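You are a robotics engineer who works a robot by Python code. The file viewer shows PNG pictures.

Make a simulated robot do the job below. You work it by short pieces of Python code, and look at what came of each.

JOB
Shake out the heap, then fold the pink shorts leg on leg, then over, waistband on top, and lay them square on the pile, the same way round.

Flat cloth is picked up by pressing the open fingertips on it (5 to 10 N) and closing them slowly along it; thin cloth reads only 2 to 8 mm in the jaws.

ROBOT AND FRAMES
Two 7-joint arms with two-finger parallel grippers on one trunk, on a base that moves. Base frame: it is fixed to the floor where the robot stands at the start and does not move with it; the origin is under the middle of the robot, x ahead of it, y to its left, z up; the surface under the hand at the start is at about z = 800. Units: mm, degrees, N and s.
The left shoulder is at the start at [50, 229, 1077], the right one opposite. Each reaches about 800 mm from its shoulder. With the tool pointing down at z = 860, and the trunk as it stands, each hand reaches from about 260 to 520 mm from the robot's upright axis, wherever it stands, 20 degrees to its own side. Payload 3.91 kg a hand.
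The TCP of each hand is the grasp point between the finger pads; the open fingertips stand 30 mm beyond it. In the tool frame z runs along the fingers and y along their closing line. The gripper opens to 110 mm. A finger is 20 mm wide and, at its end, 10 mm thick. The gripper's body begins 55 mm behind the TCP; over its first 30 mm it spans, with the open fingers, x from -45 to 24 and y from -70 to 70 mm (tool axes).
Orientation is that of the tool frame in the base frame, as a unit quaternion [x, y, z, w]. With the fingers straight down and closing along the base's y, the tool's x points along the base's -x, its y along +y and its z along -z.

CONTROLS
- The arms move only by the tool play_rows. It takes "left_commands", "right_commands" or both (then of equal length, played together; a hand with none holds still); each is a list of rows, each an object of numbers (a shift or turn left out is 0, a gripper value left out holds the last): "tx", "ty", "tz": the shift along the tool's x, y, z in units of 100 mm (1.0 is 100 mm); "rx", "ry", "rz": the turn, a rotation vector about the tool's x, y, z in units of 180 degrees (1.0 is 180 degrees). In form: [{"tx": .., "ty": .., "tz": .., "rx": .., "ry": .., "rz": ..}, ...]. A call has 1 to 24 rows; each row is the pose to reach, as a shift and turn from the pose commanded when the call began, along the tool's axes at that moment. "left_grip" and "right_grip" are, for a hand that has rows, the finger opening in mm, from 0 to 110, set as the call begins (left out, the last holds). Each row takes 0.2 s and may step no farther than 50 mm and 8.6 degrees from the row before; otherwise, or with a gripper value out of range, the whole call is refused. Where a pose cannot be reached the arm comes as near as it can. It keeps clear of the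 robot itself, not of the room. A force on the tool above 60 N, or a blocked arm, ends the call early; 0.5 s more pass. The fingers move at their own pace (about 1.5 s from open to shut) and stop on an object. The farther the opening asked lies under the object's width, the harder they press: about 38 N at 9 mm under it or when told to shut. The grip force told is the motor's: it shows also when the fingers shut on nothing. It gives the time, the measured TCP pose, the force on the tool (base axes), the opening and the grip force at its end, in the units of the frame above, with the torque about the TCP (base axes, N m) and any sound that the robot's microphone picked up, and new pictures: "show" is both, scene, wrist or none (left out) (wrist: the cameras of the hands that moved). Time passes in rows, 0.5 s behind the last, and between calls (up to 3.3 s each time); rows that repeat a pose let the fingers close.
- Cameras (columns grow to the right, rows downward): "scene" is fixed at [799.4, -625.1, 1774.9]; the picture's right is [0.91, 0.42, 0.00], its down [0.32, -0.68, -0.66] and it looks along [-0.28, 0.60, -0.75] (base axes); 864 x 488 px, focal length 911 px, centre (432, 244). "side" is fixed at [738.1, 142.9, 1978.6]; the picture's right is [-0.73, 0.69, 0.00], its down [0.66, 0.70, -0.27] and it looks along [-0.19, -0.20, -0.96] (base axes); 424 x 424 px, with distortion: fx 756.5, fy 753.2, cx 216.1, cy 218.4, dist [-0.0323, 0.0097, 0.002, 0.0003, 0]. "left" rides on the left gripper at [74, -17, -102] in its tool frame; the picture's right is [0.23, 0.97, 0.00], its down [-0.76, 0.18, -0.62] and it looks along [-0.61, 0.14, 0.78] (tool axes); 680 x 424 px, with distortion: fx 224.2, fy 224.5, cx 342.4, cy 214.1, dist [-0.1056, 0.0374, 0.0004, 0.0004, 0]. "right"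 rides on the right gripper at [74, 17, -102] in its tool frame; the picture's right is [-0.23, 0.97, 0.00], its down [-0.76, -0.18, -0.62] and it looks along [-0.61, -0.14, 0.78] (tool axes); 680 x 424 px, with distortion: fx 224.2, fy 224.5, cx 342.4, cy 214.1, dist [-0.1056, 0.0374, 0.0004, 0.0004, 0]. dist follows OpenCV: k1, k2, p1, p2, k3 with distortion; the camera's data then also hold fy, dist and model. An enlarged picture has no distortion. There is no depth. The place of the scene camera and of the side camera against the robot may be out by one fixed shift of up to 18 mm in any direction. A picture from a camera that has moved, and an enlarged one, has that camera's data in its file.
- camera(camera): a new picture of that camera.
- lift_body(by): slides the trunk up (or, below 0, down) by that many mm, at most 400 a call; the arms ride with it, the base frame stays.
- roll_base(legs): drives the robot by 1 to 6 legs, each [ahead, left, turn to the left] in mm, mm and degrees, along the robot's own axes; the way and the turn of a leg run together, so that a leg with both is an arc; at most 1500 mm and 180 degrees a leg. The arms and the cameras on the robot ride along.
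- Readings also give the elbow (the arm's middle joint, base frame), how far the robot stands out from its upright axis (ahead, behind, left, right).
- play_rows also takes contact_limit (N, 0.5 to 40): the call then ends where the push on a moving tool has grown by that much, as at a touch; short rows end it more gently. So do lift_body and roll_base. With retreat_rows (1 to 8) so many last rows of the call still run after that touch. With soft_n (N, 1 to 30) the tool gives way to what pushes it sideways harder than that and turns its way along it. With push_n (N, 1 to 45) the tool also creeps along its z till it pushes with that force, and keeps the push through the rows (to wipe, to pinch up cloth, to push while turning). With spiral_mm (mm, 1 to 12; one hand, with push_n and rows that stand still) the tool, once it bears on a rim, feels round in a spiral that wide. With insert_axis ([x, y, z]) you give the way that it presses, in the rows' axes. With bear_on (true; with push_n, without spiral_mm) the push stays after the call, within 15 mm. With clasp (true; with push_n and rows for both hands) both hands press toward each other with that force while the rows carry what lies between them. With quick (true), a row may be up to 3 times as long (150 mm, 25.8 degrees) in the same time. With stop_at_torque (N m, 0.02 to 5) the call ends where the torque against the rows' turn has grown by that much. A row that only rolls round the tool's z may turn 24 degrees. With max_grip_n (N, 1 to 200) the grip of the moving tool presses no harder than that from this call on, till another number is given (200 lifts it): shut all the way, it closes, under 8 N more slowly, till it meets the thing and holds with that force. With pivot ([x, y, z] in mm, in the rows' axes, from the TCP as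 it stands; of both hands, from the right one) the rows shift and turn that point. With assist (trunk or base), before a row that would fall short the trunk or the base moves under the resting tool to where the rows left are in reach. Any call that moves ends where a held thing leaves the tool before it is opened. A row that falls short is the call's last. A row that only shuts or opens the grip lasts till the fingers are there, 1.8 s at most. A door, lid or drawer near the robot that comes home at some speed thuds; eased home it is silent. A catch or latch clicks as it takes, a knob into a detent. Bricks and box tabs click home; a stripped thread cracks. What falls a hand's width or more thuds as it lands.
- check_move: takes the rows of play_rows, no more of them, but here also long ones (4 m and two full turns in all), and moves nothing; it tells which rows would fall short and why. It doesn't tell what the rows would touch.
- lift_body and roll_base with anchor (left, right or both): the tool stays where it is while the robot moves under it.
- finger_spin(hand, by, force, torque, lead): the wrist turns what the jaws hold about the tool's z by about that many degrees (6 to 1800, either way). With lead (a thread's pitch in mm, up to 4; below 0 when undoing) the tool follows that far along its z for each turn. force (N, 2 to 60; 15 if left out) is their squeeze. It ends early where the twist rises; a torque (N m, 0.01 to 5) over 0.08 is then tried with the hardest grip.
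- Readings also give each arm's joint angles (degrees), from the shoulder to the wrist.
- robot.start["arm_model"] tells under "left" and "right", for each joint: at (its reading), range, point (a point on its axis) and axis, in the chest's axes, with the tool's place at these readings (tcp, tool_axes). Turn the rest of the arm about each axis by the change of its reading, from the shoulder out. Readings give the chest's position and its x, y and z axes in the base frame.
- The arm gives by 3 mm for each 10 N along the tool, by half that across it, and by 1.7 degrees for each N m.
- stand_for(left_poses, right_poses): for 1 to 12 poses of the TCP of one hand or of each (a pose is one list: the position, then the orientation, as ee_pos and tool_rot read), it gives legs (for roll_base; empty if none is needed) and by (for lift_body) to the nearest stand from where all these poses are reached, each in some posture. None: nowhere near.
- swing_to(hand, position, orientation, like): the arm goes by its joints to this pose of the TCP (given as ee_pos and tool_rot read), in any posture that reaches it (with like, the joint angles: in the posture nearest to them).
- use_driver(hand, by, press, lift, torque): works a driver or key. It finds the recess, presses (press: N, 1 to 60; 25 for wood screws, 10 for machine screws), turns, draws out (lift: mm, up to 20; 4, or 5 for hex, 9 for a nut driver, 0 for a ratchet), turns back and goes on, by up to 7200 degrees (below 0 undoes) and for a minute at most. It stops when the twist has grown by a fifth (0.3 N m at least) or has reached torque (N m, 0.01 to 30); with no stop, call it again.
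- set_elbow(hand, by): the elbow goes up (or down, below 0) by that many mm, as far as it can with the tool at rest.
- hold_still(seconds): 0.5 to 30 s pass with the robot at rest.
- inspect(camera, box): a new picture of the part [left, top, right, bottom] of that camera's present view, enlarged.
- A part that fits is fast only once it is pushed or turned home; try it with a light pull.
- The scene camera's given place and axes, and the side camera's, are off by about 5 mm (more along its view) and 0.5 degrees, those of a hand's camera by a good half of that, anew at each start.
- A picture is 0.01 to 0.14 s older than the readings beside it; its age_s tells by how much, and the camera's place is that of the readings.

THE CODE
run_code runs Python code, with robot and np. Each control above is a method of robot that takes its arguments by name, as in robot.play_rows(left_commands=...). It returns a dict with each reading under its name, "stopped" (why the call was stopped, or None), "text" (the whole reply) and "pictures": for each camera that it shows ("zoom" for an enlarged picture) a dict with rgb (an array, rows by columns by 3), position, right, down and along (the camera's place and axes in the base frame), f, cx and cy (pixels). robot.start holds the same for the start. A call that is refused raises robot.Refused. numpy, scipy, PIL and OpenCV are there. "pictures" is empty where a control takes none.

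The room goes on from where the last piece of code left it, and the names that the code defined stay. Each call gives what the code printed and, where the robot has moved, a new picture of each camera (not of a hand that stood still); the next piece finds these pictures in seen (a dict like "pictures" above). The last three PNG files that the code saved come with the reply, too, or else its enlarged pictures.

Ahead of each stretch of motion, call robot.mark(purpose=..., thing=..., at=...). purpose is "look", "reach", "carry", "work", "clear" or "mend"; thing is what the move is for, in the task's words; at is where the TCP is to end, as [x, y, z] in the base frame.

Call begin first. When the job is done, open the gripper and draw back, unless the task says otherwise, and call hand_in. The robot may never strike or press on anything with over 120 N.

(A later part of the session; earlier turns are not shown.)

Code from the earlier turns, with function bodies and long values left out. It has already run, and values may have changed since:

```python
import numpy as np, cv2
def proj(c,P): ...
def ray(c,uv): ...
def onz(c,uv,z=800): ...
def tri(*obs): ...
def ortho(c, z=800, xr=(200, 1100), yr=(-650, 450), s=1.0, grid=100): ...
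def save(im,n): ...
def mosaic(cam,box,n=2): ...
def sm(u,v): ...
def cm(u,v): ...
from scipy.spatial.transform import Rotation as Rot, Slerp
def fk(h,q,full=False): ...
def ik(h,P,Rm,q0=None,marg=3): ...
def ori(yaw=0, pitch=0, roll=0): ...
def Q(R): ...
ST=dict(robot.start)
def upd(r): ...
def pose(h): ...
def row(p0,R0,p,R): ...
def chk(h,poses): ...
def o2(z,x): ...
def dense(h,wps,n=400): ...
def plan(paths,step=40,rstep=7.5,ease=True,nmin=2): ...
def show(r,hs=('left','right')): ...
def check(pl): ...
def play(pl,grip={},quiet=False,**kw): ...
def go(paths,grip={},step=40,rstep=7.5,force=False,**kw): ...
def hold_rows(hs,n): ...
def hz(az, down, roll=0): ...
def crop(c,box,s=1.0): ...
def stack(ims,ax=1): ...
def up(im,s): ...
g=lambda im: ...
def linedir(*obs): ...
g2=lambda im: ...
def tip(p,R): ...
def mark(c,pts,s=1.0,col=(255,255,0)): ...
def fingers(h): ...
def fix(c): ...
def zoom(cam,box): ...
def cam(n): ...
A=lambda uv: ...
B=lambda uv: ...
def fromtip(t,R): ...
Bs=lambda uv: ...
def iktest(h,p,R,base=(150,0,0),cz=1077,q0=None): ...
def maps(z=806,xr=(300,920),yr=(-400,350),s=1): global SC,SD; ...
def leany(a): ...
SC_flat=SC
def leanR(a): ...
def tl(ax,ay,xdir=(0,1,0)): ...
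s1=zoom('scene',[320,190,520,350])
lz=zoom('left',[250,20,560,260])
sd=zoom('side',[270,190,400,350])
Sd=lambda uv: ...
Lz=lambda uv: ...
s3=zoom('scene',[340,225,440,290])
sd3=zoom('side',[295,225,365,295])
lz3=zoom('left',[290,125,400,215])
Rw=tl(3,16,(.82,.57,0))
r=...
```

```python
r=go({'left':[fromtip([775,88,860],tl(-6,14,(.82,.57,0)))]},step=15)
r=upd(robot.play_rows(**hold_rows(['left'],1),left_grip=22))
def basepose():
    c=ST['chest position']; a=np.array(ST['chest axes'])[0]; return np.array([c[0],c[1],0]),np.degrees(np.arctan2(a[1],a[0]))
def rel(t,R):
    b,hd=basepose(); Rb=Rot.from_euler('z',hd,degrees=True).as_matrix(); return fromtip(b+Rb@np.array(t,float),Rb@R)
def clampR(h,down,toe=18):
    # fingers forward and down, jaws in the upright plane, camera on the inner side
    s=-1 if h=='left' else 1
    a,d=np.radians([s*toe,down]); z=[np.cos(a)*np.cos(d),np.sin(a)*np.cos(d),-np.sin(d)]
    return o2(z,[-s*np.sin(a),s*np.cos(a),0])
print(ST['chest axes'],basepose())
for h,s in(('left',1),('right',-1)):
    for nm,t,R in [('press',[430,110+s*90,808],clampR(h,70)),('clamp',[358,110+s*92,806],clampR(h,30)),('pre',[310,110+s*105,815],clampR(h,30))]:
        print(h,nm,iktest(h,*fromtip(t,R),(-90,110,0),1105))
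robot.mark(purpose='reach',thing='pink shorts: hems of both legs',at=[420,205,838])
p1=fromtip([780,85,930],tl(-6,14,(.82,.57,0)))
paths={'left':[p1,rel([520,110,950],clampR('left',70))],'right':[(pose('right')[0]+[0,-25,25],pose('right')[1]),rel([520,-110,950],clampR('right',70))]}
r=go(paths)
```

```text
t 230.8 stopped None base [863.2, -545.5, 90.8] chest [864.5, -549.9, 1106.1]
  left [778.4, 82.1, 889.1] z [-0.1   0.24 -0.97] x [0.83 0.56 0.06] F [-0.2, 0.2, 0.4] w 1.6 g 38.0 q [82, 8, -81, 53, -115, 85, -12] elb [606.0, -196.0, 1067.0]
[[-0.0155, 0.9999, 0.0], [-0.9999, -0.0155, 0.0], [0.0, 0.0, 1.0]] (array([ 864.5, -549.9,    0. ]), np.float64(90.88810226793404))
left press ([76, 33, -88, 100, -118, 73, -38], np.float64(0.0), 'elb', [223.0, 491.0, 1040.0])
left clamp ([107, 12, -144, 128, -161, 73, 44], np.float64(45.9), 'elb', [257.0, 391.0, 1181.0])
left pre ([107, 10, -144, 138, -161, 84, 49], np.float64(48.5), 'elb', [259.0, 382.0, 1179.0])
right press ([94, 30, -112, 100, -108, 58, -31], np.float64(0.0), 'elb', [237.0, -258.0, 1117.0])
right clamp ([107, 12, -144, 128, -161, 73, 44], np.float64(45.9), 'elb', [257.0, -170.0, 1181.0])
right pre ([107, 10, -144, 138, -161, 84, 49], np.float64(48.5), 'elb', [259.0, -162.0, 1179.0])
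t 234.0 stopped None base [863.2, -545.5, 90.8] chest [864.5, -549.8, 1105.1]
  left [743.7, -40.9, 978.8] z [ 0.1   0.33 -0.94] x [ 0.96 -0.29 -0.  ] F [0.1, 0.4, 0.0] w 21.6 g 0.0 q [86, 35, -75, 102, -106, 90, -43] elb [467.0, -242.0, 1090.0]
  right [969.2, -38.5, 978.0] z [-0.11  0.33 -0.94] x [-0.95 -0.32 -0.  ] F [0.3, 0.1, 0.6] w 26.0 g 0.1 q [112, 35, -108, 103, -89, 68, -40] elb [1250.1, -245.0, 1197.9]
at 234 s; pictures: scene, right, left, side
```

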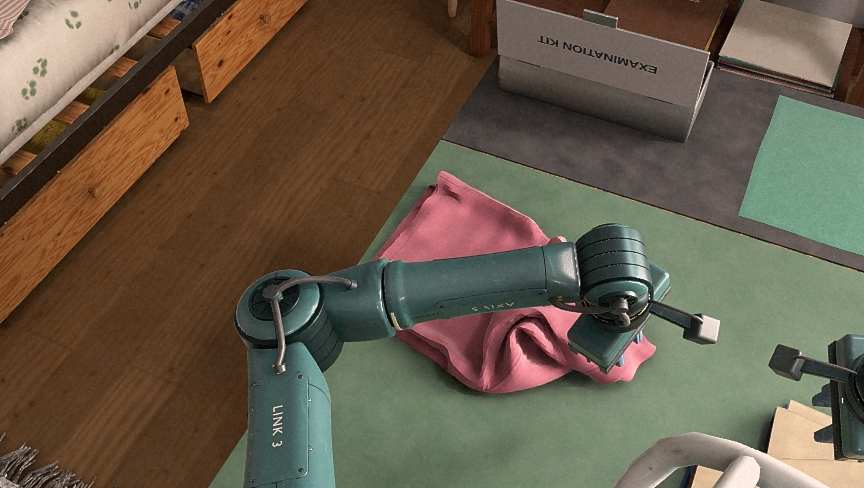

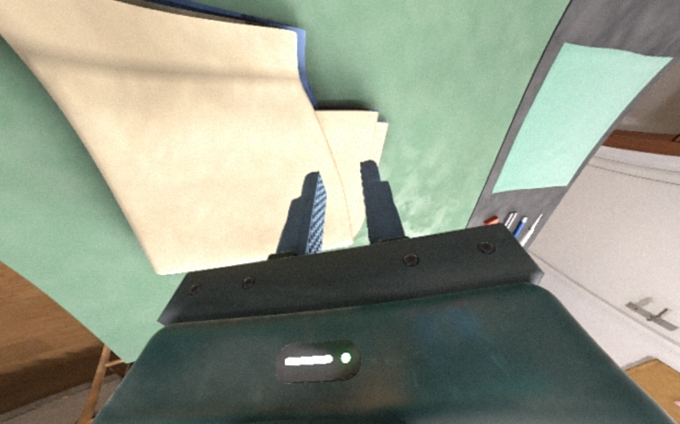

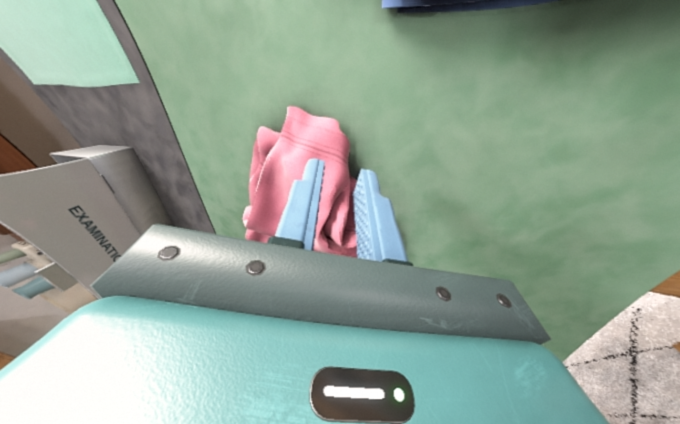

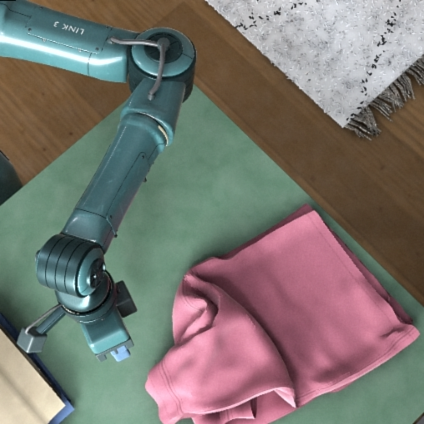

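```python
def cont(h,poses,base,cz,n=6):
    Rb=Rot.from_euler('z',base[2],degrees=True).as_matrix(); q=np.array(ST[h+'_joint angles']); out=[]
    P,R=fk(h,q)
    for p,Rm in poses:
        p2=Rb.T@(np.array(p)-[base[0],base[1],cz]); R2=Rb.T@Rm; sl=Slerp([0,1],Rot.from_matrix([R,R2]))
        for s in np.linspace(0,1,n+1)[1:]:
            q,e=ik(h,P+(p2-P)*s,sl(s).as_matrix(),q)
        P,R=p2,R2; pts=fk(h,q,True)[2]; out.append((q.round().astype(int).tolist(),float(round(e,1)),(Rb@pts[3]+[base[0],base[1],cz]).round().tolist()))
    return out
for bx in (-90,-160):
  for toe in (18,30):
    h='left'; s=1
    print(bx,toe); 
    for o in cont(h,[fromtip([430,110+s*90,808],clampR(h,70,toe)),fromtip([310,110+s*105,815],clampR(h,32,toe)),fromtip([358,110+s*92,806],clampR(h,32,toe))],(bx,110,0),1105): print('   ',o)
```

```text
-90 18
    ([72, 33, -84, 100, -120, 76, -40], 0.0, [220.0, 490.0, 1025.0])
    ([108, 12, -144, 138, -161, 81, 47], 44.3, [256.0, 392.0, 1183.0])
    ([108, 13, -144, 128, -161, 70, 43], 41.1, [254.0, 399.0, 1184.0])
-90 30
    ([72, 34, -83, 99, -116, 72, -54], 0.0, [215.0, 498.0, 1026.0])
    ([-18, 7, -11, 138, -161, 62, -106], 0.0, [-117.0, 373.0, 806.0])
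    ([-10, -2, -8, 128, -161, 65, -113], 0.9, [-75.0, 326.0, 797.0])
-160 18
    ([74, 26, -82, 81, -116, 72, -52], 0.0, [168.0, 455.0, 1029.0])
    ([-11, -20, 3, 127, -161, 63, -128], 27.8, [-145.0, 234.0, 815.0])
    ([13, 25, -29, 116, -161, 58, -72], 29.6, [-28.0, 461.0, 832.0])
-160 30
    ([74, 27, -82, 80, -112, 70, -67], 0.0, [165.0, 462.0, 1028.0])
    ([6, 34, -30, 126, -161, 54, -73], 0.0, [-64.0, 503.0, 845.0])
    ([14, 29, -32, 116, -159, 52, -76], 0.0, [-26.0, 480.0, 841.0])
at 234 s; pictures: none, as the robot has not moved
```

```python
for bx,cz in ((-90,1105),(-150,1105),(-100,1200)):
  for toe,dn in ((35,40),(45,35),(45,42)):
    h='left'; s=1
    print(bx,cz,toe,dn); 
    for o in cont(h,[fromtip([430,110+s*90,808],clampR(h,70,toe)),fromtip([315,110+s*115,812],clampR(h,dn,toe)),fromtip([356,110+s*92,806],clampR(h,dn,toe))],(bx,110,0),cz)[1:]: print('   ',o)
```

```text
-90 1105 35 40
    ([29, 59, -62, 136, -161, 52, -45], 0.0, [53.0, 596.0, 957.0])
    ([34, 51, -63, 128, -158, 53, -49], 0.0, [86.0, 568.0, 937.0])
-90 1105 45 35
    ([40, 66, -75, 132, -160, 32, -47], 0.0, [55.0, 615.0, 999.0])
    ([45, 58, -76, 124, -154, 33, -51], 0.0, [91.0, 592.0, 981.0])
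-90 1105 45 42
    ([49, 64, -79, 133, -148, 40, -52], 0.0, [76.0, 610.0, 1008.0])
    ([52, 56, -79, 124, -144, 42, -55], 0.0, [111.0, 586.0, 992.0])
-150 1105 35 40
    ([50, 57, -77, 125, -154, 45, -42], 0.0, [44.0, 589.0, 990.0])
    ([53, 49, -78, 116, -151, 45, -45], 0.0, [76.0, 562.0, 979.0])
-150 1105 45 35
    ([44, 60, -72, 122, -144, 30, -60], 0.0, [23.0, 599.0, 988.0])
    ([49, 52, -74, 113, -140, 31, -64], 0.0, [57.0, 573.0, 975.0])
-150 1105 45 42
    ([52, 59, -76, 122, -136, 39, -63], 0.0, [43.0, 594.0, 999.0])
    ([55, 51, -76, 112, -133, 39, -66], 0.0, [76.0, 567.0, 987.0])
-100 1200 35 40
    ([-2, 40, -35, 121, -161, 44, -75], 0.0, [-42.0, 527.0, 953.0])
    ([6, 33, -38, 113, -159, 46, -78], 0.0, [-6.0, 499.0, 937.0])
-100 1200 45 35
    ([17, 55, -60, 117, -161, 24, -62], 0.0, [16.0, 585.0, 1022.0])
    ([25, 49, -64, 109, -156, 25, -66], 0.0, [51.0, 560.0, 1007.0])
-100 1200 45 42
    ([36, 57, -78, 118, -160, 31, -53], 0.0, [60.0, 590.0, 1054.0])
    ([41, 50, -80, 110, -154, 31, -56], 0.0, [94.0, 565.0, 1042.0])
at 234 s; pictures: none, as the robot has not moved
```

```python
print('bed',[onz(S_ ,uv,30).round() for S_,uv in [(SC_flat,(210,103)),(cam('scene'),(188,128)),(cam('scene'),(0,325))]])
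b,hd=basepose(); print(b,hd)
r=upd(robot.roll_base(legs=[[-150,470,0],[0,640,-91],[-125,425,0]])); show(r)
save(maps(z=812,xr=(300,620),yr=(-80,300),s=2),'b.png')
```

```text
bed [array([-663.,  981.,   30.]), array([-658.,  863.,   30.]), array([-658.,   98.,   30.])]
[ 864.5 -549.8    0. ] 90.88810226793404
t 247.9 stopped None base [-127.1, 115.9, -0.0] chest [-129.0, 114.8, 1105.2]
  left [381.8, 226.5, 979.3] z [ 0.32 -0.1  -0.94] x [-0.31 -0.95  0.  ] F [-0.1, -0.1, 0.0] w 21.6 g 0.1 q [86, 35, -75, 102, -106, 90, -43] elb [186.2, 507.1, 1090.1]
  right [380.2, 0.5, 978.1] z [ 0.33  0.1  -0.94] x [-0.3   0.95  0.  ] F [-0.1, -0.1, 0.5] w 26.0 g 0.0 q [112, 35, -108, 103, -89, 68, -40] elb [169.1, -276.9, 1197.0]
  ! cut short: leg 2
at 248 s; pictures: scene, right, left, side, b.png
```

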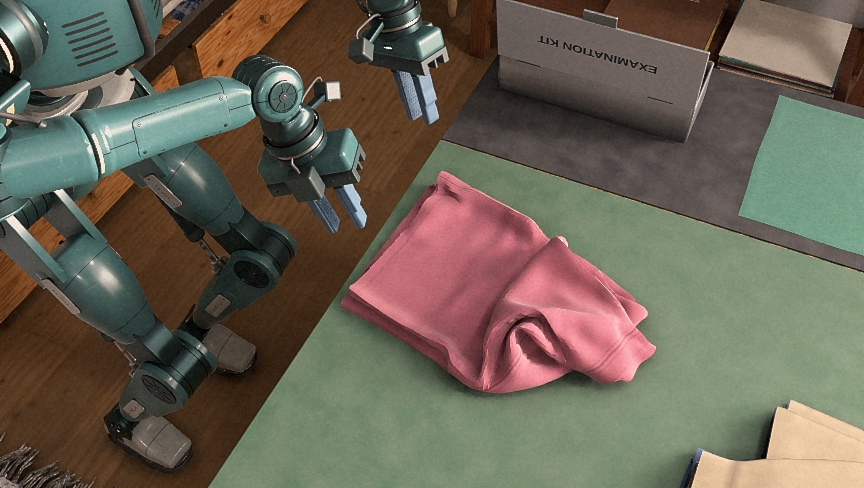

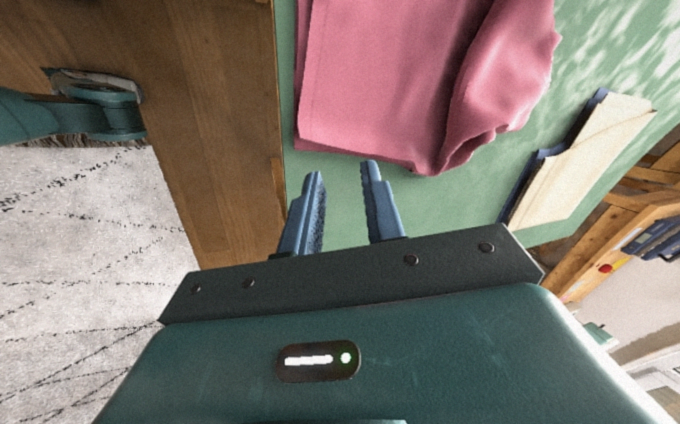

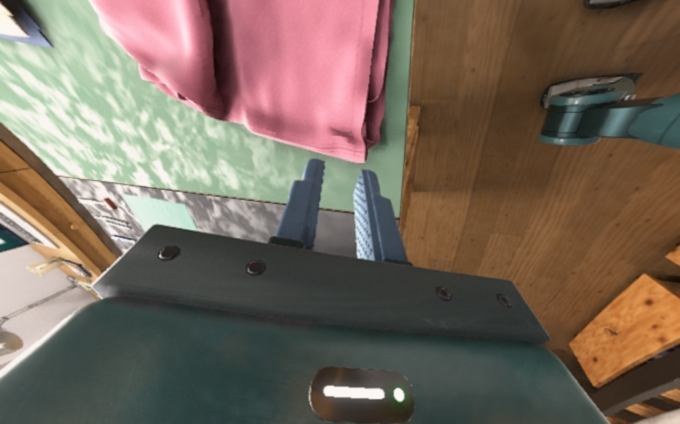

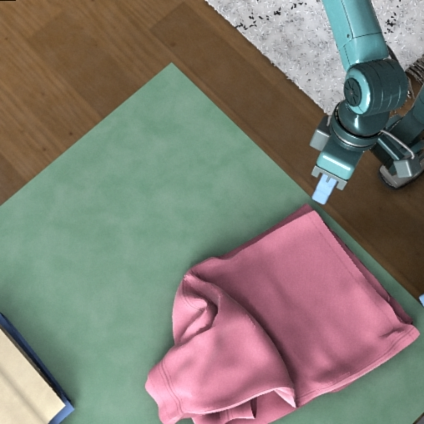

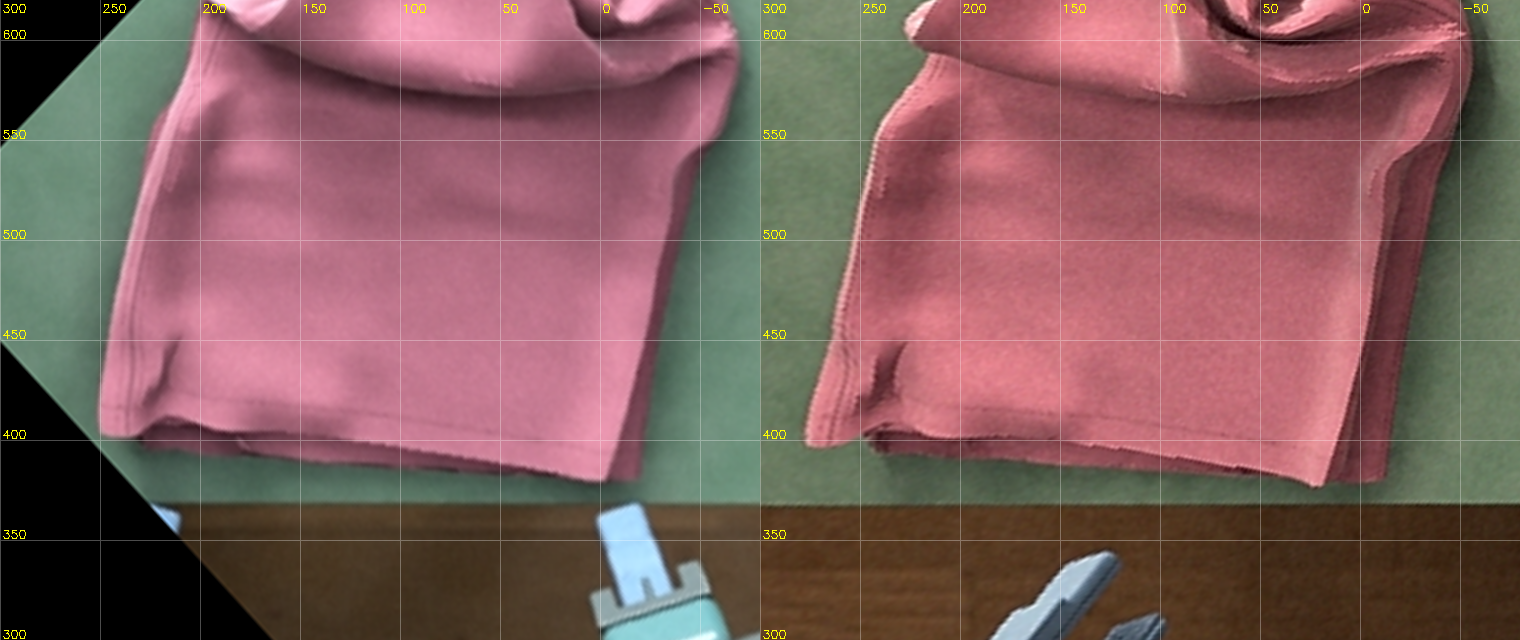

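```python
robot.mark(purpose='mend',thing='pink shorts: slide the hems out over the table edge',at=[365,200,836])
PL,PR=clampR('left',75,28),clampR('right',75,28)
r=go({'left':[fromtip([436,196,850],PL),fromtip([440,195,820],PL)],'right':[fromtip([421,24,850],PR),fromtip([425,25,816],PR)]},grip={'left':0,'right':0},step=30)
r=upd(robot.play_rows(**hold_rows(['left','right'],5),push_n=5)); show(r)
print(tip(*pose('left')),tip(*pose('right')))
n=7; pl={h:[(pose(h)[0]+np.array([d*(i+1)/n,0,0]),pose(h)[1]) for i in range(n)] for h,d in (('left',-67),('right',-53))}
r=play(pl,push_n=5)
print(tip(*pose('left')),tip(*pose('right')))
save(maps(z=812,xr=(300,620),yr=(-80,300),s=2),'b.png')
```

```text
t 249.5 stopped None base [-126.9, 115.7, -0.0] chest [-128.3, 114.7, 1105.2]
  left [433.7, 198.4, 848.2] z [ 0.23 -0.12 -0.97] x [-0.47 -0.88 -0.  ] F [-0.2, 0.0, 0.0] w 0.0 g 29.4 q [76, 25, -82, 81, -110, 77, -62] elb [203.0, 457.0, 1036.0]
  right [418.8, 21.1, 843.9] z [ 0.23  0.12 -0.97] x [-0.47  0.88 -0.  ] F [0.2, -0.1, 0.3] w 0.0 g 29.3 q [95, 26, -112, 86, -93, 58, -56] elb [208.1, -233.1, 1122.1]
t 251.0 stopped None base [-127.0, 115.7, -0.0] chest [-128.8, 114.7, 1105.2]
  left [435.4, 197.6, 839.4] z [ 0.23 -0.12 -0.97] x [-0.46 -0.89 -0.  ] F [-0.6, 0.2, 1.1] w 0.0 g 29.8 q [75, 25, -82, 80, -111, 76, -62] elb [202.9, 454.1, 1032.0]
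  right [419.9, 21.8, 839.6] z [ 0.23  0.12 -0.96] x [-0.47  0.88 -0.  ] F [-0.9, -0.5, 3.6] w 0.0 g 29.6 q [94, 25, -112, 85, -93, 58, -56] elb [208.1, -231.1, 1120.0]
[442.31106328 193.99246339 810.43065614] [426.92591003  25.42002621 810.6598549 ]
t 252.9 stopped None base [-126.9, 115.7, -0.0] chest [-129.5, 114.5, 1105.2]
  left [372.7, 196.1, 837.1] z [ 0.25 -0.12 -0.96] x [-0.47 -0.89 -0.  ] F [3.6, -0.7, 11.2] w 0.0 g 29.6 q [73, 31, -84, 98, -115, 77, -51] elb [187.1, 486.0, 1027.0]
  right [369.9, 23.8, 838.7] z [ 0.24  0.12 -0.96] x [-0.47  0.88 -0.01] F [3.1, -0.6, 10.5] w 0.0 g 29.7 q [96, 30, -113, 99, -100, 58, -45] elb [199.2, -252.0, 1126.0]
[380.08529433 192.37185584 808.26324622] [377.24927495  27.49533611 809.84982411]
at 253 s; pictures: scene, right, left, side, b.png
```

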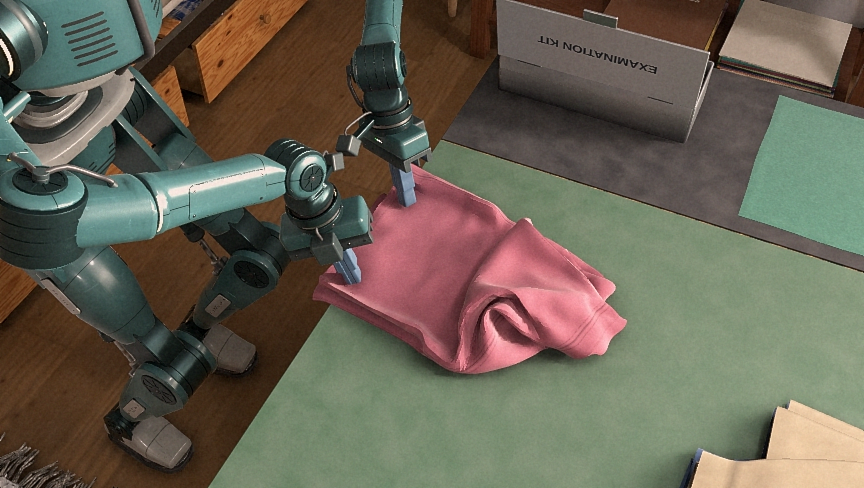

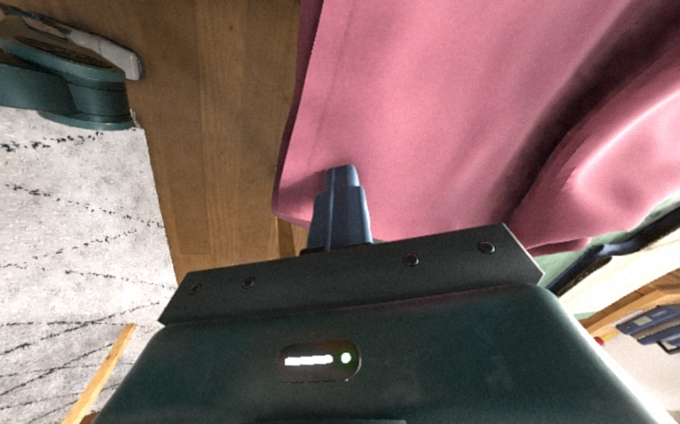

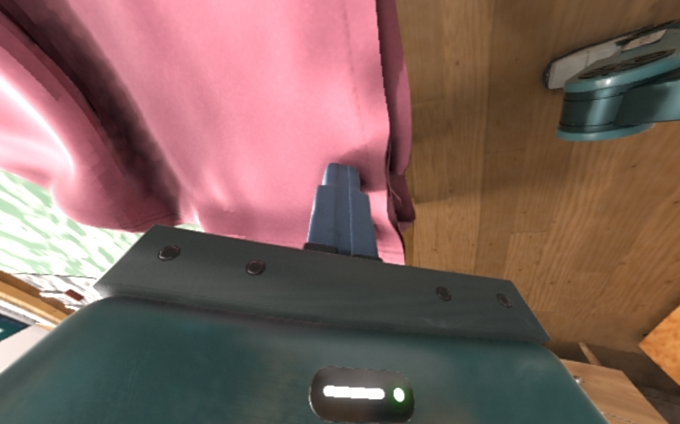

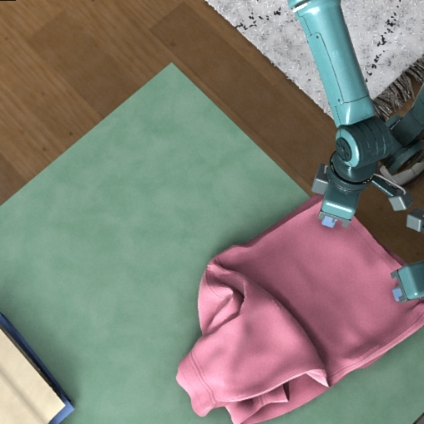

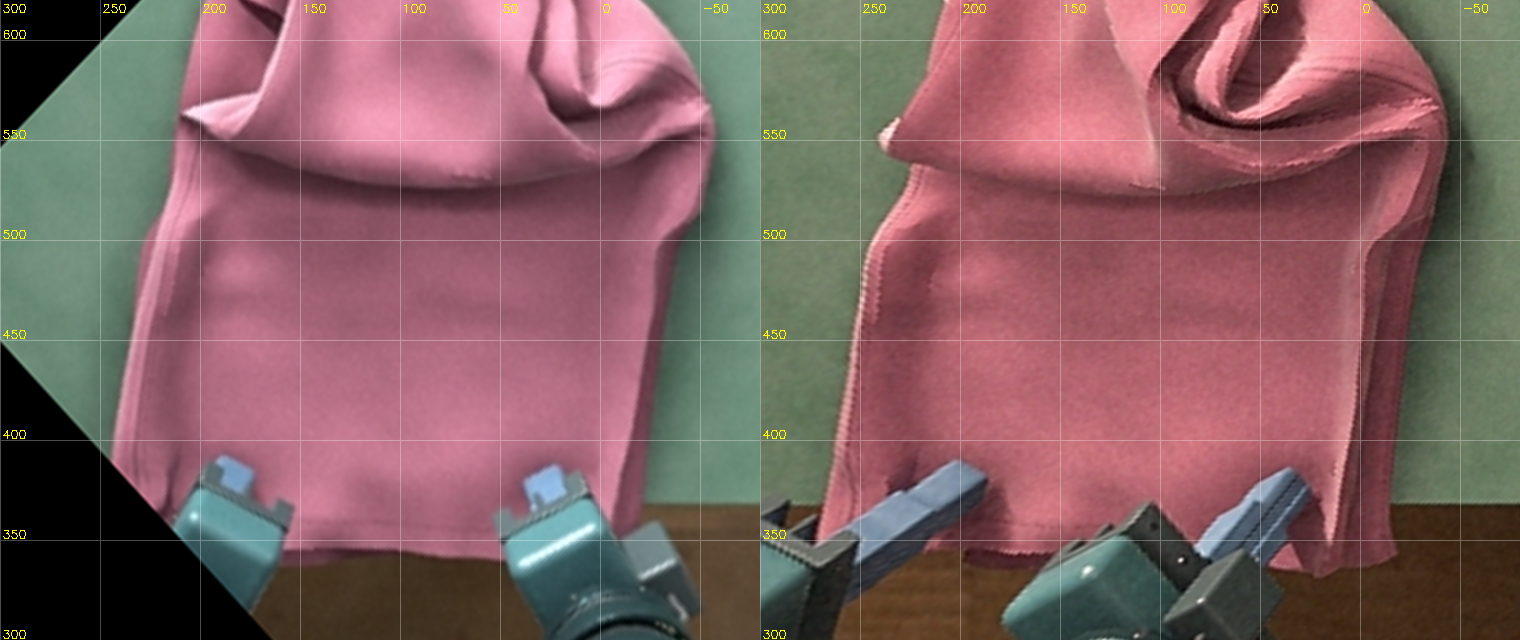

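```python
pl={h:[(pose(h)[0]+np.array([d,0,-1.2]),pose(h)[1]) for d in (-4,-8,-11)] for h in ('left','right')}
r=play(pl)
robot.mark(purpose='reach',thing='pink shorts: hems of both legs',at=[339,213,829])
CL,CR=clampR('left',40,42),clampR('right',40,42)
r=go({'left':[fromtip([368,195,850],PL)],'right':[fromtip([365,26,850],PR)]},step=25)
r=go({'left':[fromtip([320,215,858],clampR('left',52,36)),fromtip([308,222,806],CL)],'right':[fromtip([320,10,858],clampR('right',52,36)),fromtip([308,3,806],CR)]},grip={'left':70,'right':70},step=25)
a1=zoom('left',[200,40,480,260]); a2=zoom('right',[200,40,480,260]); s1=zoom('scene',[250,130,490,340])
save(stack([stack([a1['rgb'],a2['rgb']]),s1['rgb']],0),'a.png'); save(maps(z=808,xr=(280,480),yr=(-80,300),s=2),'b.png')
```

```text
t 254.9 stopped None base [-127.0, 115.7, -0.0] chest [-129.6, 114.6, 1105.1]
  left [360.9, 196.5, 837.0] z [ 0.25 -0.12 -0.96] x [-0.46 -0.89 -0.01] F [2.1, -0.6, 11.0] w 0.0 g 30.1 q [73, 32, -84, 100, -116, 78, -49] elb [184.1, 490.1, 1026.1]
  right [358.2, 23.7, 837.2] z [ 0.24  0.12 -0.96] x [-0.47  0.88 -0.01] F [0.5, 0.6, 8.7] w 0.0 g 29.7 q [96, 30, -114, 101, -101, 58, -43] elb [197.1, -254.9, 1127.0]
t 256.2 stopped None base [-126.9, 115.7, -0.0] chest [-128.4, 114.7, 1104.9]
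  left [361.2, 199.1, 872.7] z [ 0.21 -0.12 -0.97] x [-0.47 -0.88  0.  ] F [-0.3, -0.1, -0.1] w 0.0 g 29.8 q [76, 32, -81, 101, -110, 82, -50] elb [187.9, 490.9, 1042.8]
  right [358.3, 21.2, 874.7] z [ 0.22  0.12 -0.97] x [-0.47  0.88  0.  ] F [0.3, -0.1, 0.2] w 0.0 g 29.6 q [100, 32, -111, 102, -95, 62, -46] elb [192.0, -261.0, 1144.0]
t 258.0 stopped None base [-126.9, 115.7, -0.0] chest [-128.4, 114.5, 1105.0]
  left [290.8, 237.2, 824.4] z [ 0.57 -0.52 -0.64] x [-0.67 -0.74  0.  ] F [-1.9, -0.7, -1.2] w 70.4 g 0.1 q [52, 60, -82, 128, -153, 39, -46] elb [59.1, 602.9, 1002.9]
  right [290.7, -12.4, 824.8] z [ 0.57  0.51 -0.64] x [-0.66  0.75  0.01] F [0.3, -0.3, 0.2] w 70.4 g 0.1 q [76, 60, -110, 128, -163, 34, -26] elb [86.9, -373.0, 1057.0]
at 258 s; pictures: scene, right, left, side, a.png, b.png
```

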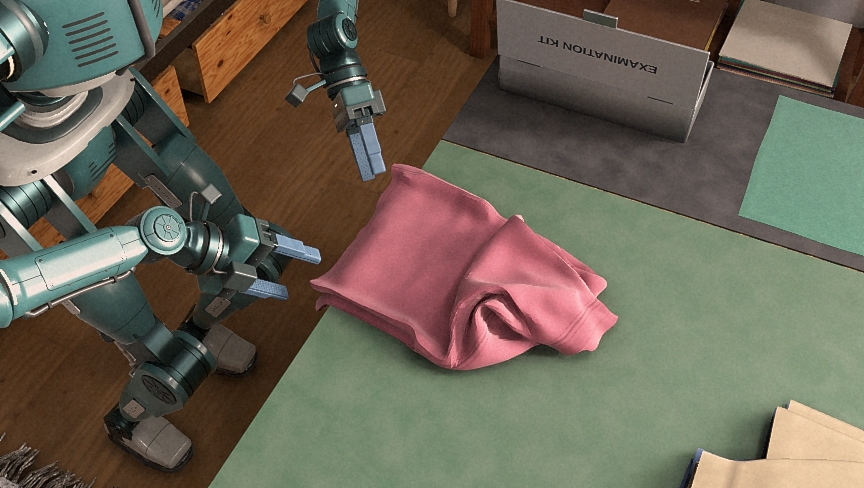

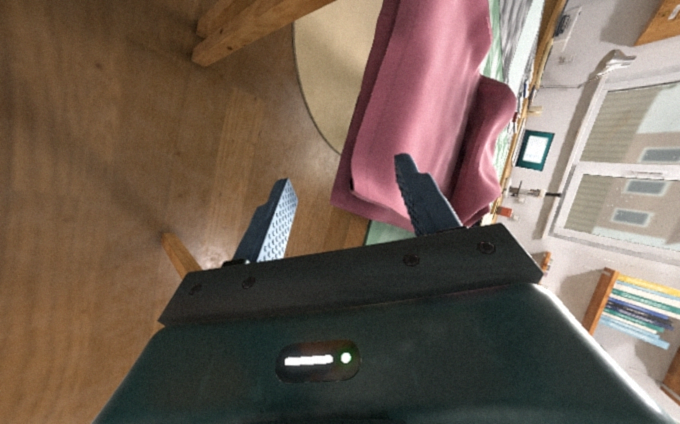

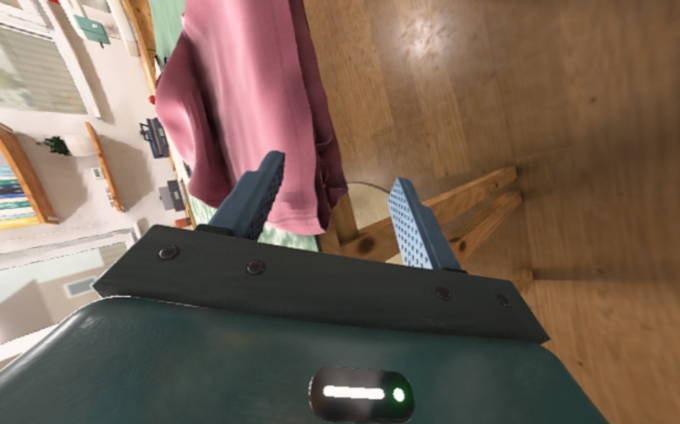

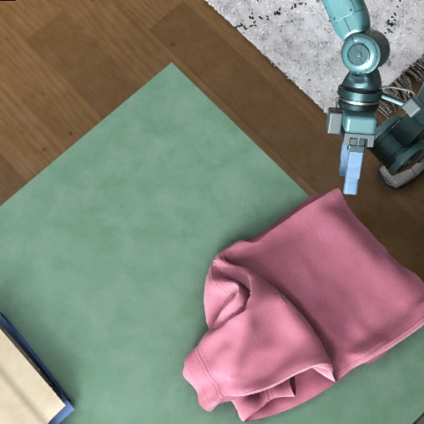

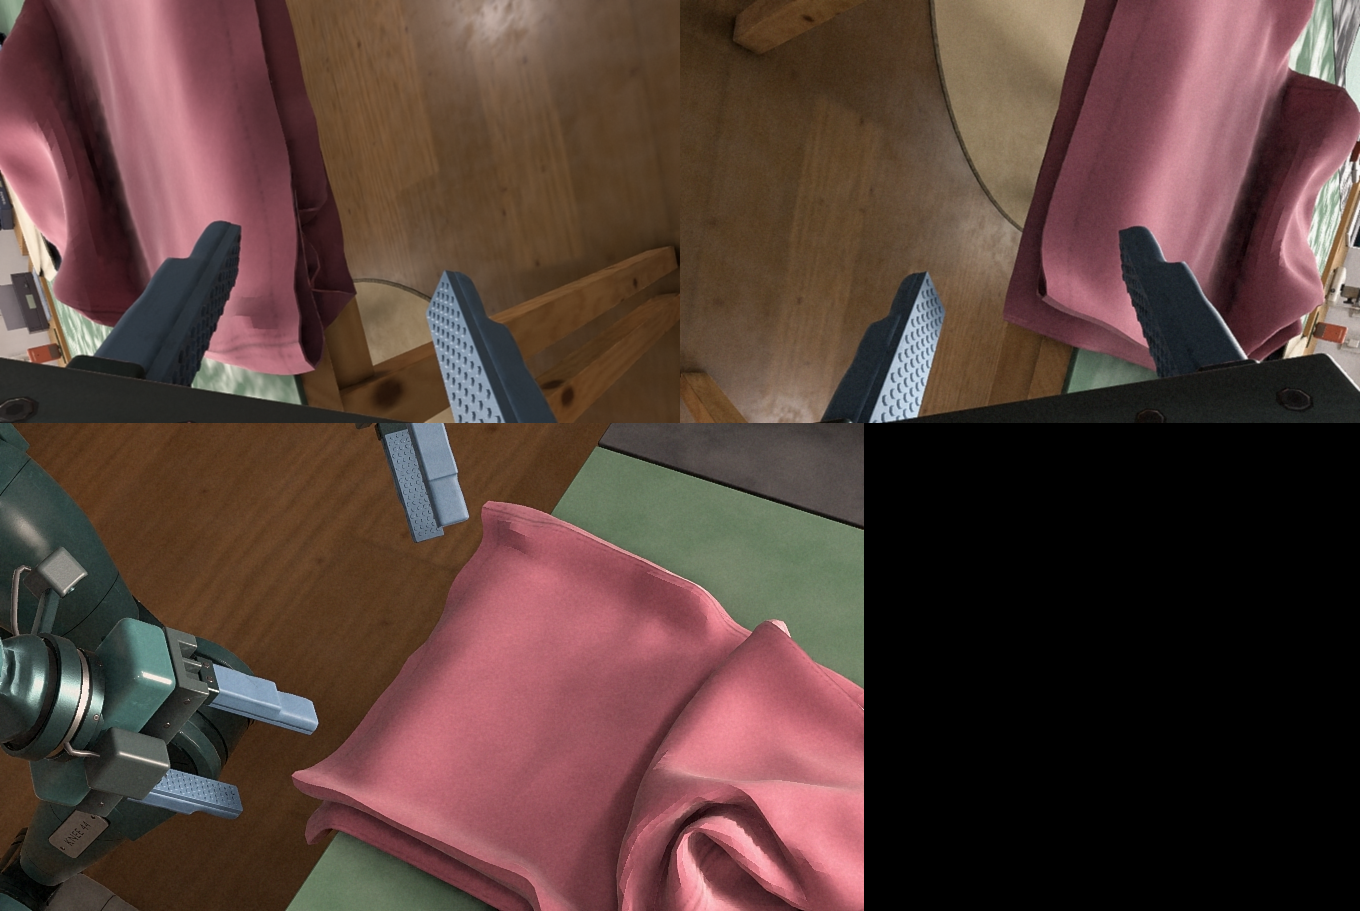

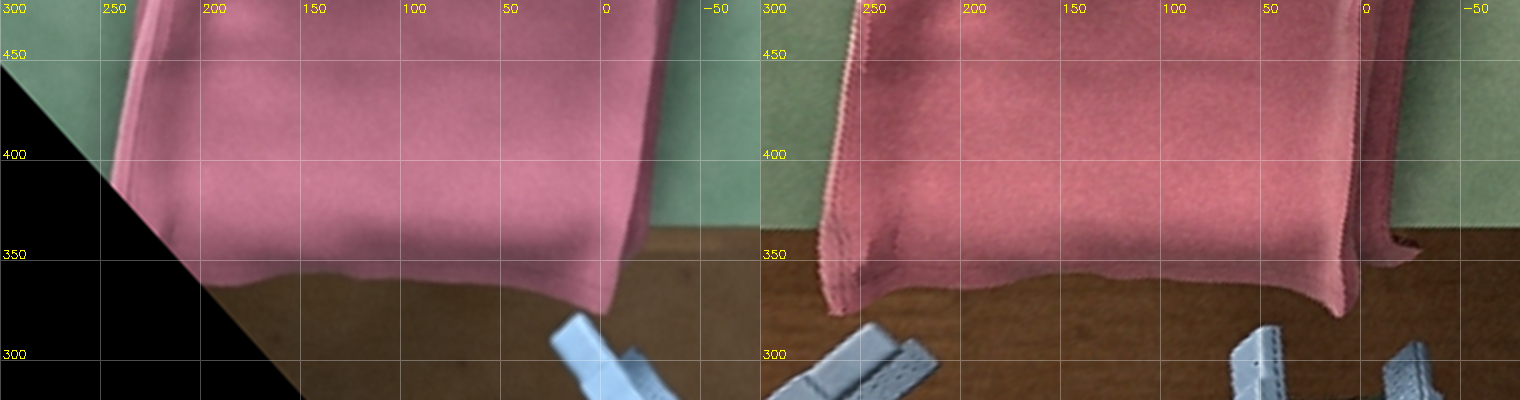

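```python
s1o=lambda uv:(uv[0],uv[1]-423)
A2=lambda uv:(uv[0]-680,uv[1])
print('bottom inner corner',tri((a2,A2((1004,320))),(s1,s1o((311,843)))))
print('top inner corner',tri((a2,A2((1040,293))),(s1,s1o((293,777)))))
print('top outer corner',tri((a1,(312,372)),(s1,s1o((484,504)))))
L6=cam('left'); R6=cam('right')
for nm,c,uvs in [('left',a1,[(354,294),(342,245),(325,170),(316,120),(296,190),(300,300)]),('right',a2,[A2(u) for u in [(1004,320),(1020,240),(1040,170),(1065,90),(1045,235)]])]:
    for uv in uvs:
        o,d=ray(c,uv); print(nm,uv,[(o+d*(x-o[0])/d[0]).round() for x in (335,345,355)])
print('table edge',[[(o+d*(365-o[0])/d[0]).round()] for o,d in (ray(a1,(302,378)),ray(a2,A2((1075,350))),ray(a2,A2((1040,345))),ray(a1,(335,378)))])
```

```text
bottom inner corner (array([340.9, -15.1, 774.9]), [5.6, 5.6])
top inner corner (array([322.7,   2.3, 806.5]), [6.0, 6.0])
top outer corner (array([327.7, 254.4, 817.3]), [2.0, 2.0])
left (354, 294) [array([335., 230., 781.]), array([345., 230., 772.]), array([355., 230., 763.])]
left (342, 245) [array([335., 207., 780.]), array([345., 205., 772.]), array([355., 204., 763.])]
left (325, 170) [array([335., 173., 779.]), array([345., 169., 770.]), array([355., 165., 762.])]
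left (316, 120) [array([335., 150., 777.]), array([345., 145., 768.]), array([355., 139., 759.])]
left (296, 190) [array([335., 181., 798.]), array([345., 178., 790.]), array([355., 174., 783.])]
left (300, 300) [array([335., 227., 810.]), array([345., 227., 804.]), array([355., 226., 797.])]
right (324, 320) [array([335., -19., 776.]), array([345., -21., 767.]), array([355., -22., 759.])]
right (340, 240) [array([335.,  19., 774.]), array([345.,  21., 765.]), array([355.,  22., 756.])]
right (360, 170) [array([335.,  52., 776.]), array([345.,  55., 767.]), array([355.,  59., 758.])]
right (385, 90) [array([335.,  87., 779.]), array([345.,  93., 770.]), array([355.,  99., 761.])]
right (365, 235) [array([335.,  23., 788.]), array([345.,  25., 780.]), array([355.,  26., 772.])]
table edge [[array([365., 264., 802.])], [array([365., -26., 801.])], [array([365., -29., 779.])], [array([365., 271., 782.])]]
at 258 s; pictures: none, as the robot has not moved
```

```python
def nup(R): n=R[:,1].copy(); return n*np.sign(n[2])
def fromLT(lt,R,w): return fromtip(np.array(lt,float)+nup(R)*w/2,R)
for toe,dn in ((50,30),(55,30),(55,25),(48,35)):
    CL,CR=clampR('left',dn,toe),clampR('right',dn,toe)
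    seq=[(305,752),(354,752),(346,763),(339,772),(335,789),(354,800)]
    paths={'left':[fromLT([x,200+(15 if i==0 else 0),z],CL,90) for i,(x,z) in enumerate(seq)],'right':[fromLT([x,25-(15 if i==0 else 0),z],CR,90) for i,(x,z) in enumerate(seq)]}
    print(toe,dn,check(plan(paths,step=12))[:260])
```

```text
50 30 every row is in reach
55 30 every row is in reach
55 25 every row is in reach
48 35 every row is in reach
at 258 s; pictures: scene, side
```

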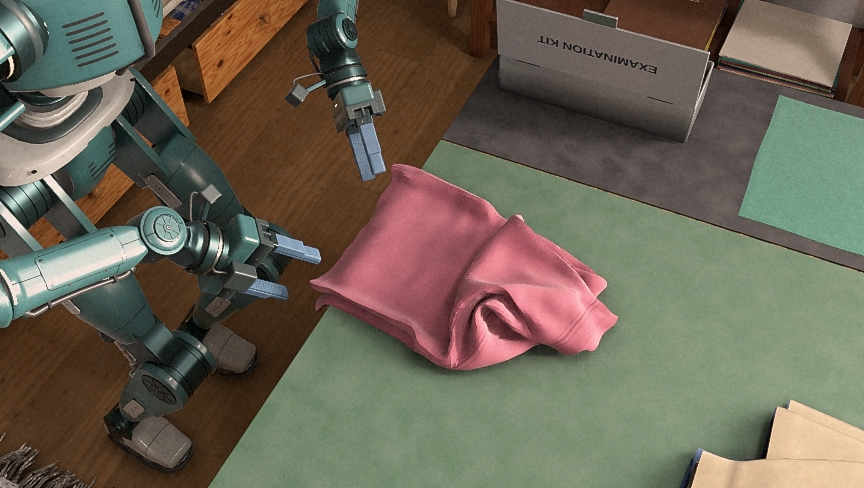

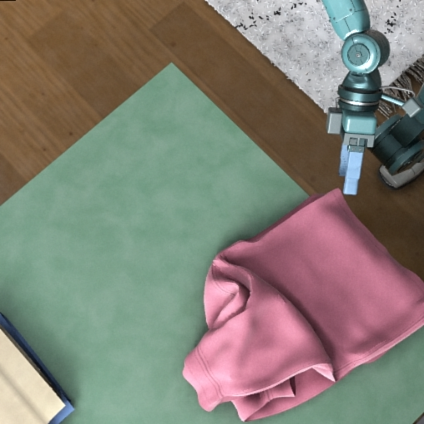

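```python
print(pose('left'), pose('right'), basepose())
a=cam('left'); b=cam('right')
save(stack([up(a['rgb'],1.5),up(b['rgb'],1.5)],0),'h.png')
c=cam('scene'); save(c['rgb'],'sc.png')
d=cam('side'); save(up(d['rgb'],2),'sd.png')
```

```text
(array([290.8, 237.2, 824.4]), array([[-0.67301786, -0.4766205 ,  0.56557922],
       [-0.73962297,  0.43142458, -0.51655658],
       [ 0.00219668, -0.76596719, -0.64287592]])) (array([290.7, -12.4, 824.8]), array([[-0.66489912,  0.48163367,  0.57090995],
       [ 0.74690763,  0.42240103,  0.51352348],
       [ 0.00617725,  0.7678583 , -0.64058994]])) (array([-128.4,  114.5,    0. ]), np.float64(-0.15469822876935715))
at 258 s; pictures: h.png, sc.png, sd.png
```

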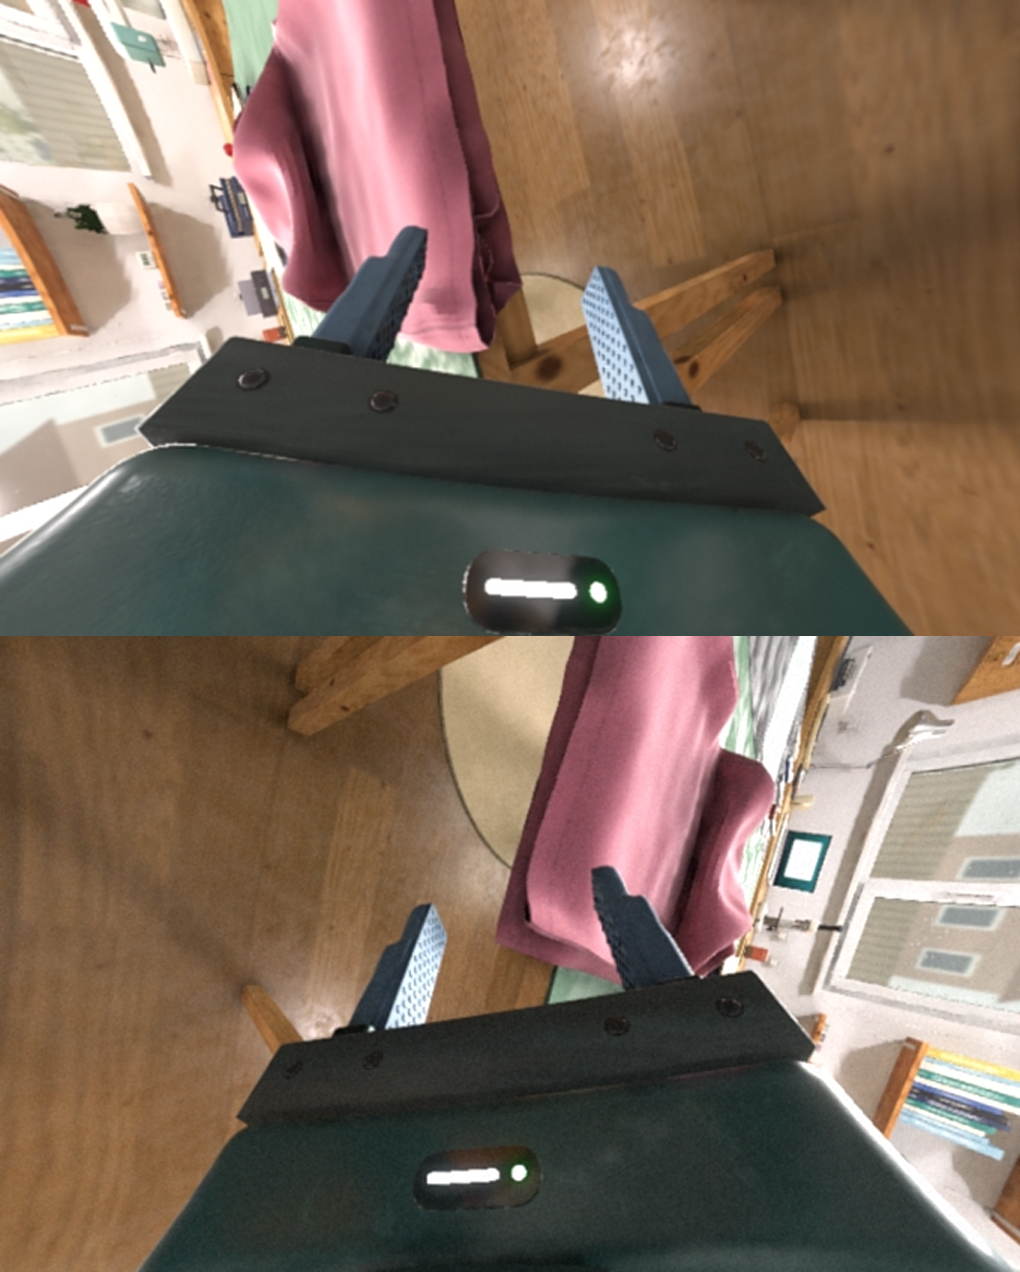

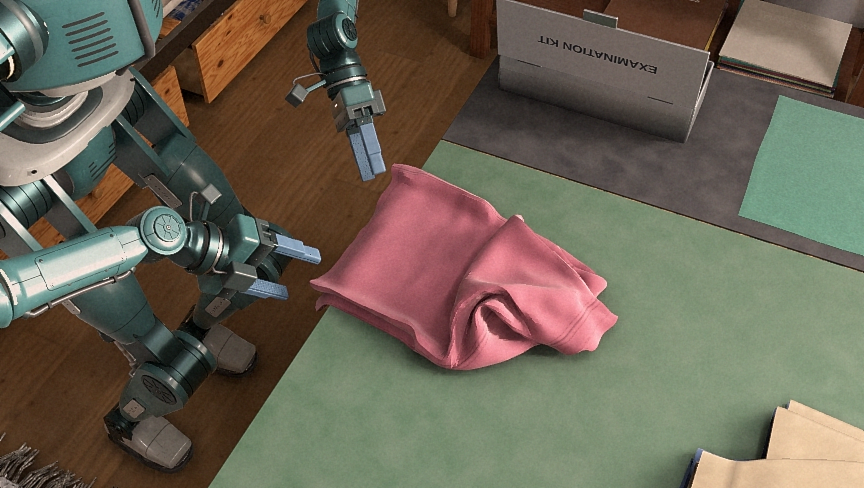

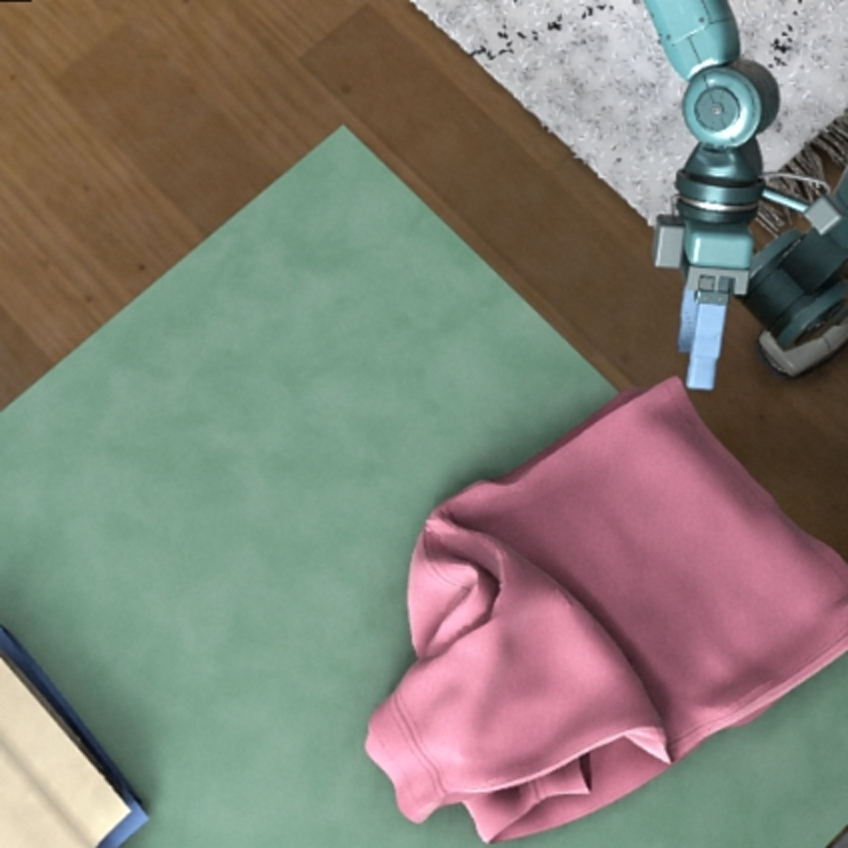

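```python
CL,CR=clampR('left',48,35),clampR('right',48,35)
W=100
def P(x,z,dy=0,w=W): return fromLT([x,200+dy,z],CL,w),fromLT([x,25-dy,z],CR,w)
pts=[P(305,754,20),P(353,752)]
print([np.round(p[0][0]) for p in pts], nup(CL))
robot.mark(purpose='reach',thing='hems of both legs of the pink shorts',at=[float(v) for v in pts[-1][0][0]])
r=go({'left':[p[0] for p in pts],'right':[p[1] for p in pts]},grip={'left':W,'right':W},step=18,rstep=5)
a=cam('left'); b=cam('right')
save(stack([up(a['rgb'],1.5),up(b['rgb'],1.5)],0),'h.png')
```

```text
[array([319., 210., 810.]), array([367., 190., 808.])] [ 0.6087486  -0.42625036  0.66913061]
t 259.9 stopped None base [-127.0, 115.7, -0.0] chest [-128.6, 114.8, 1106.0]
  left [367.3, 190.1, 807.7] z [ 0.55 -0.38 -0.74] x [-0.57 -0.82 -0.  ] F [-1.5, -0.3, -0.9] w 100.4 g 0.1 q [59, 41, -82, 110, -144, 52, -46] elb [135.0, 532.9, 982.1]
  right [366.0, 35.8, 807.7] z [ 0.55  0.38 -0.74] x [-0.58  0.82 -0.01] F [0.1, -0.2, 0.4] w 100.4 g 0.0 q [78, 41, -105, 110, -145, 43, -31] elb [160.9, -303.1, 1048.1]
at 260 s; pictures: scene, right, left, side, h.png
```

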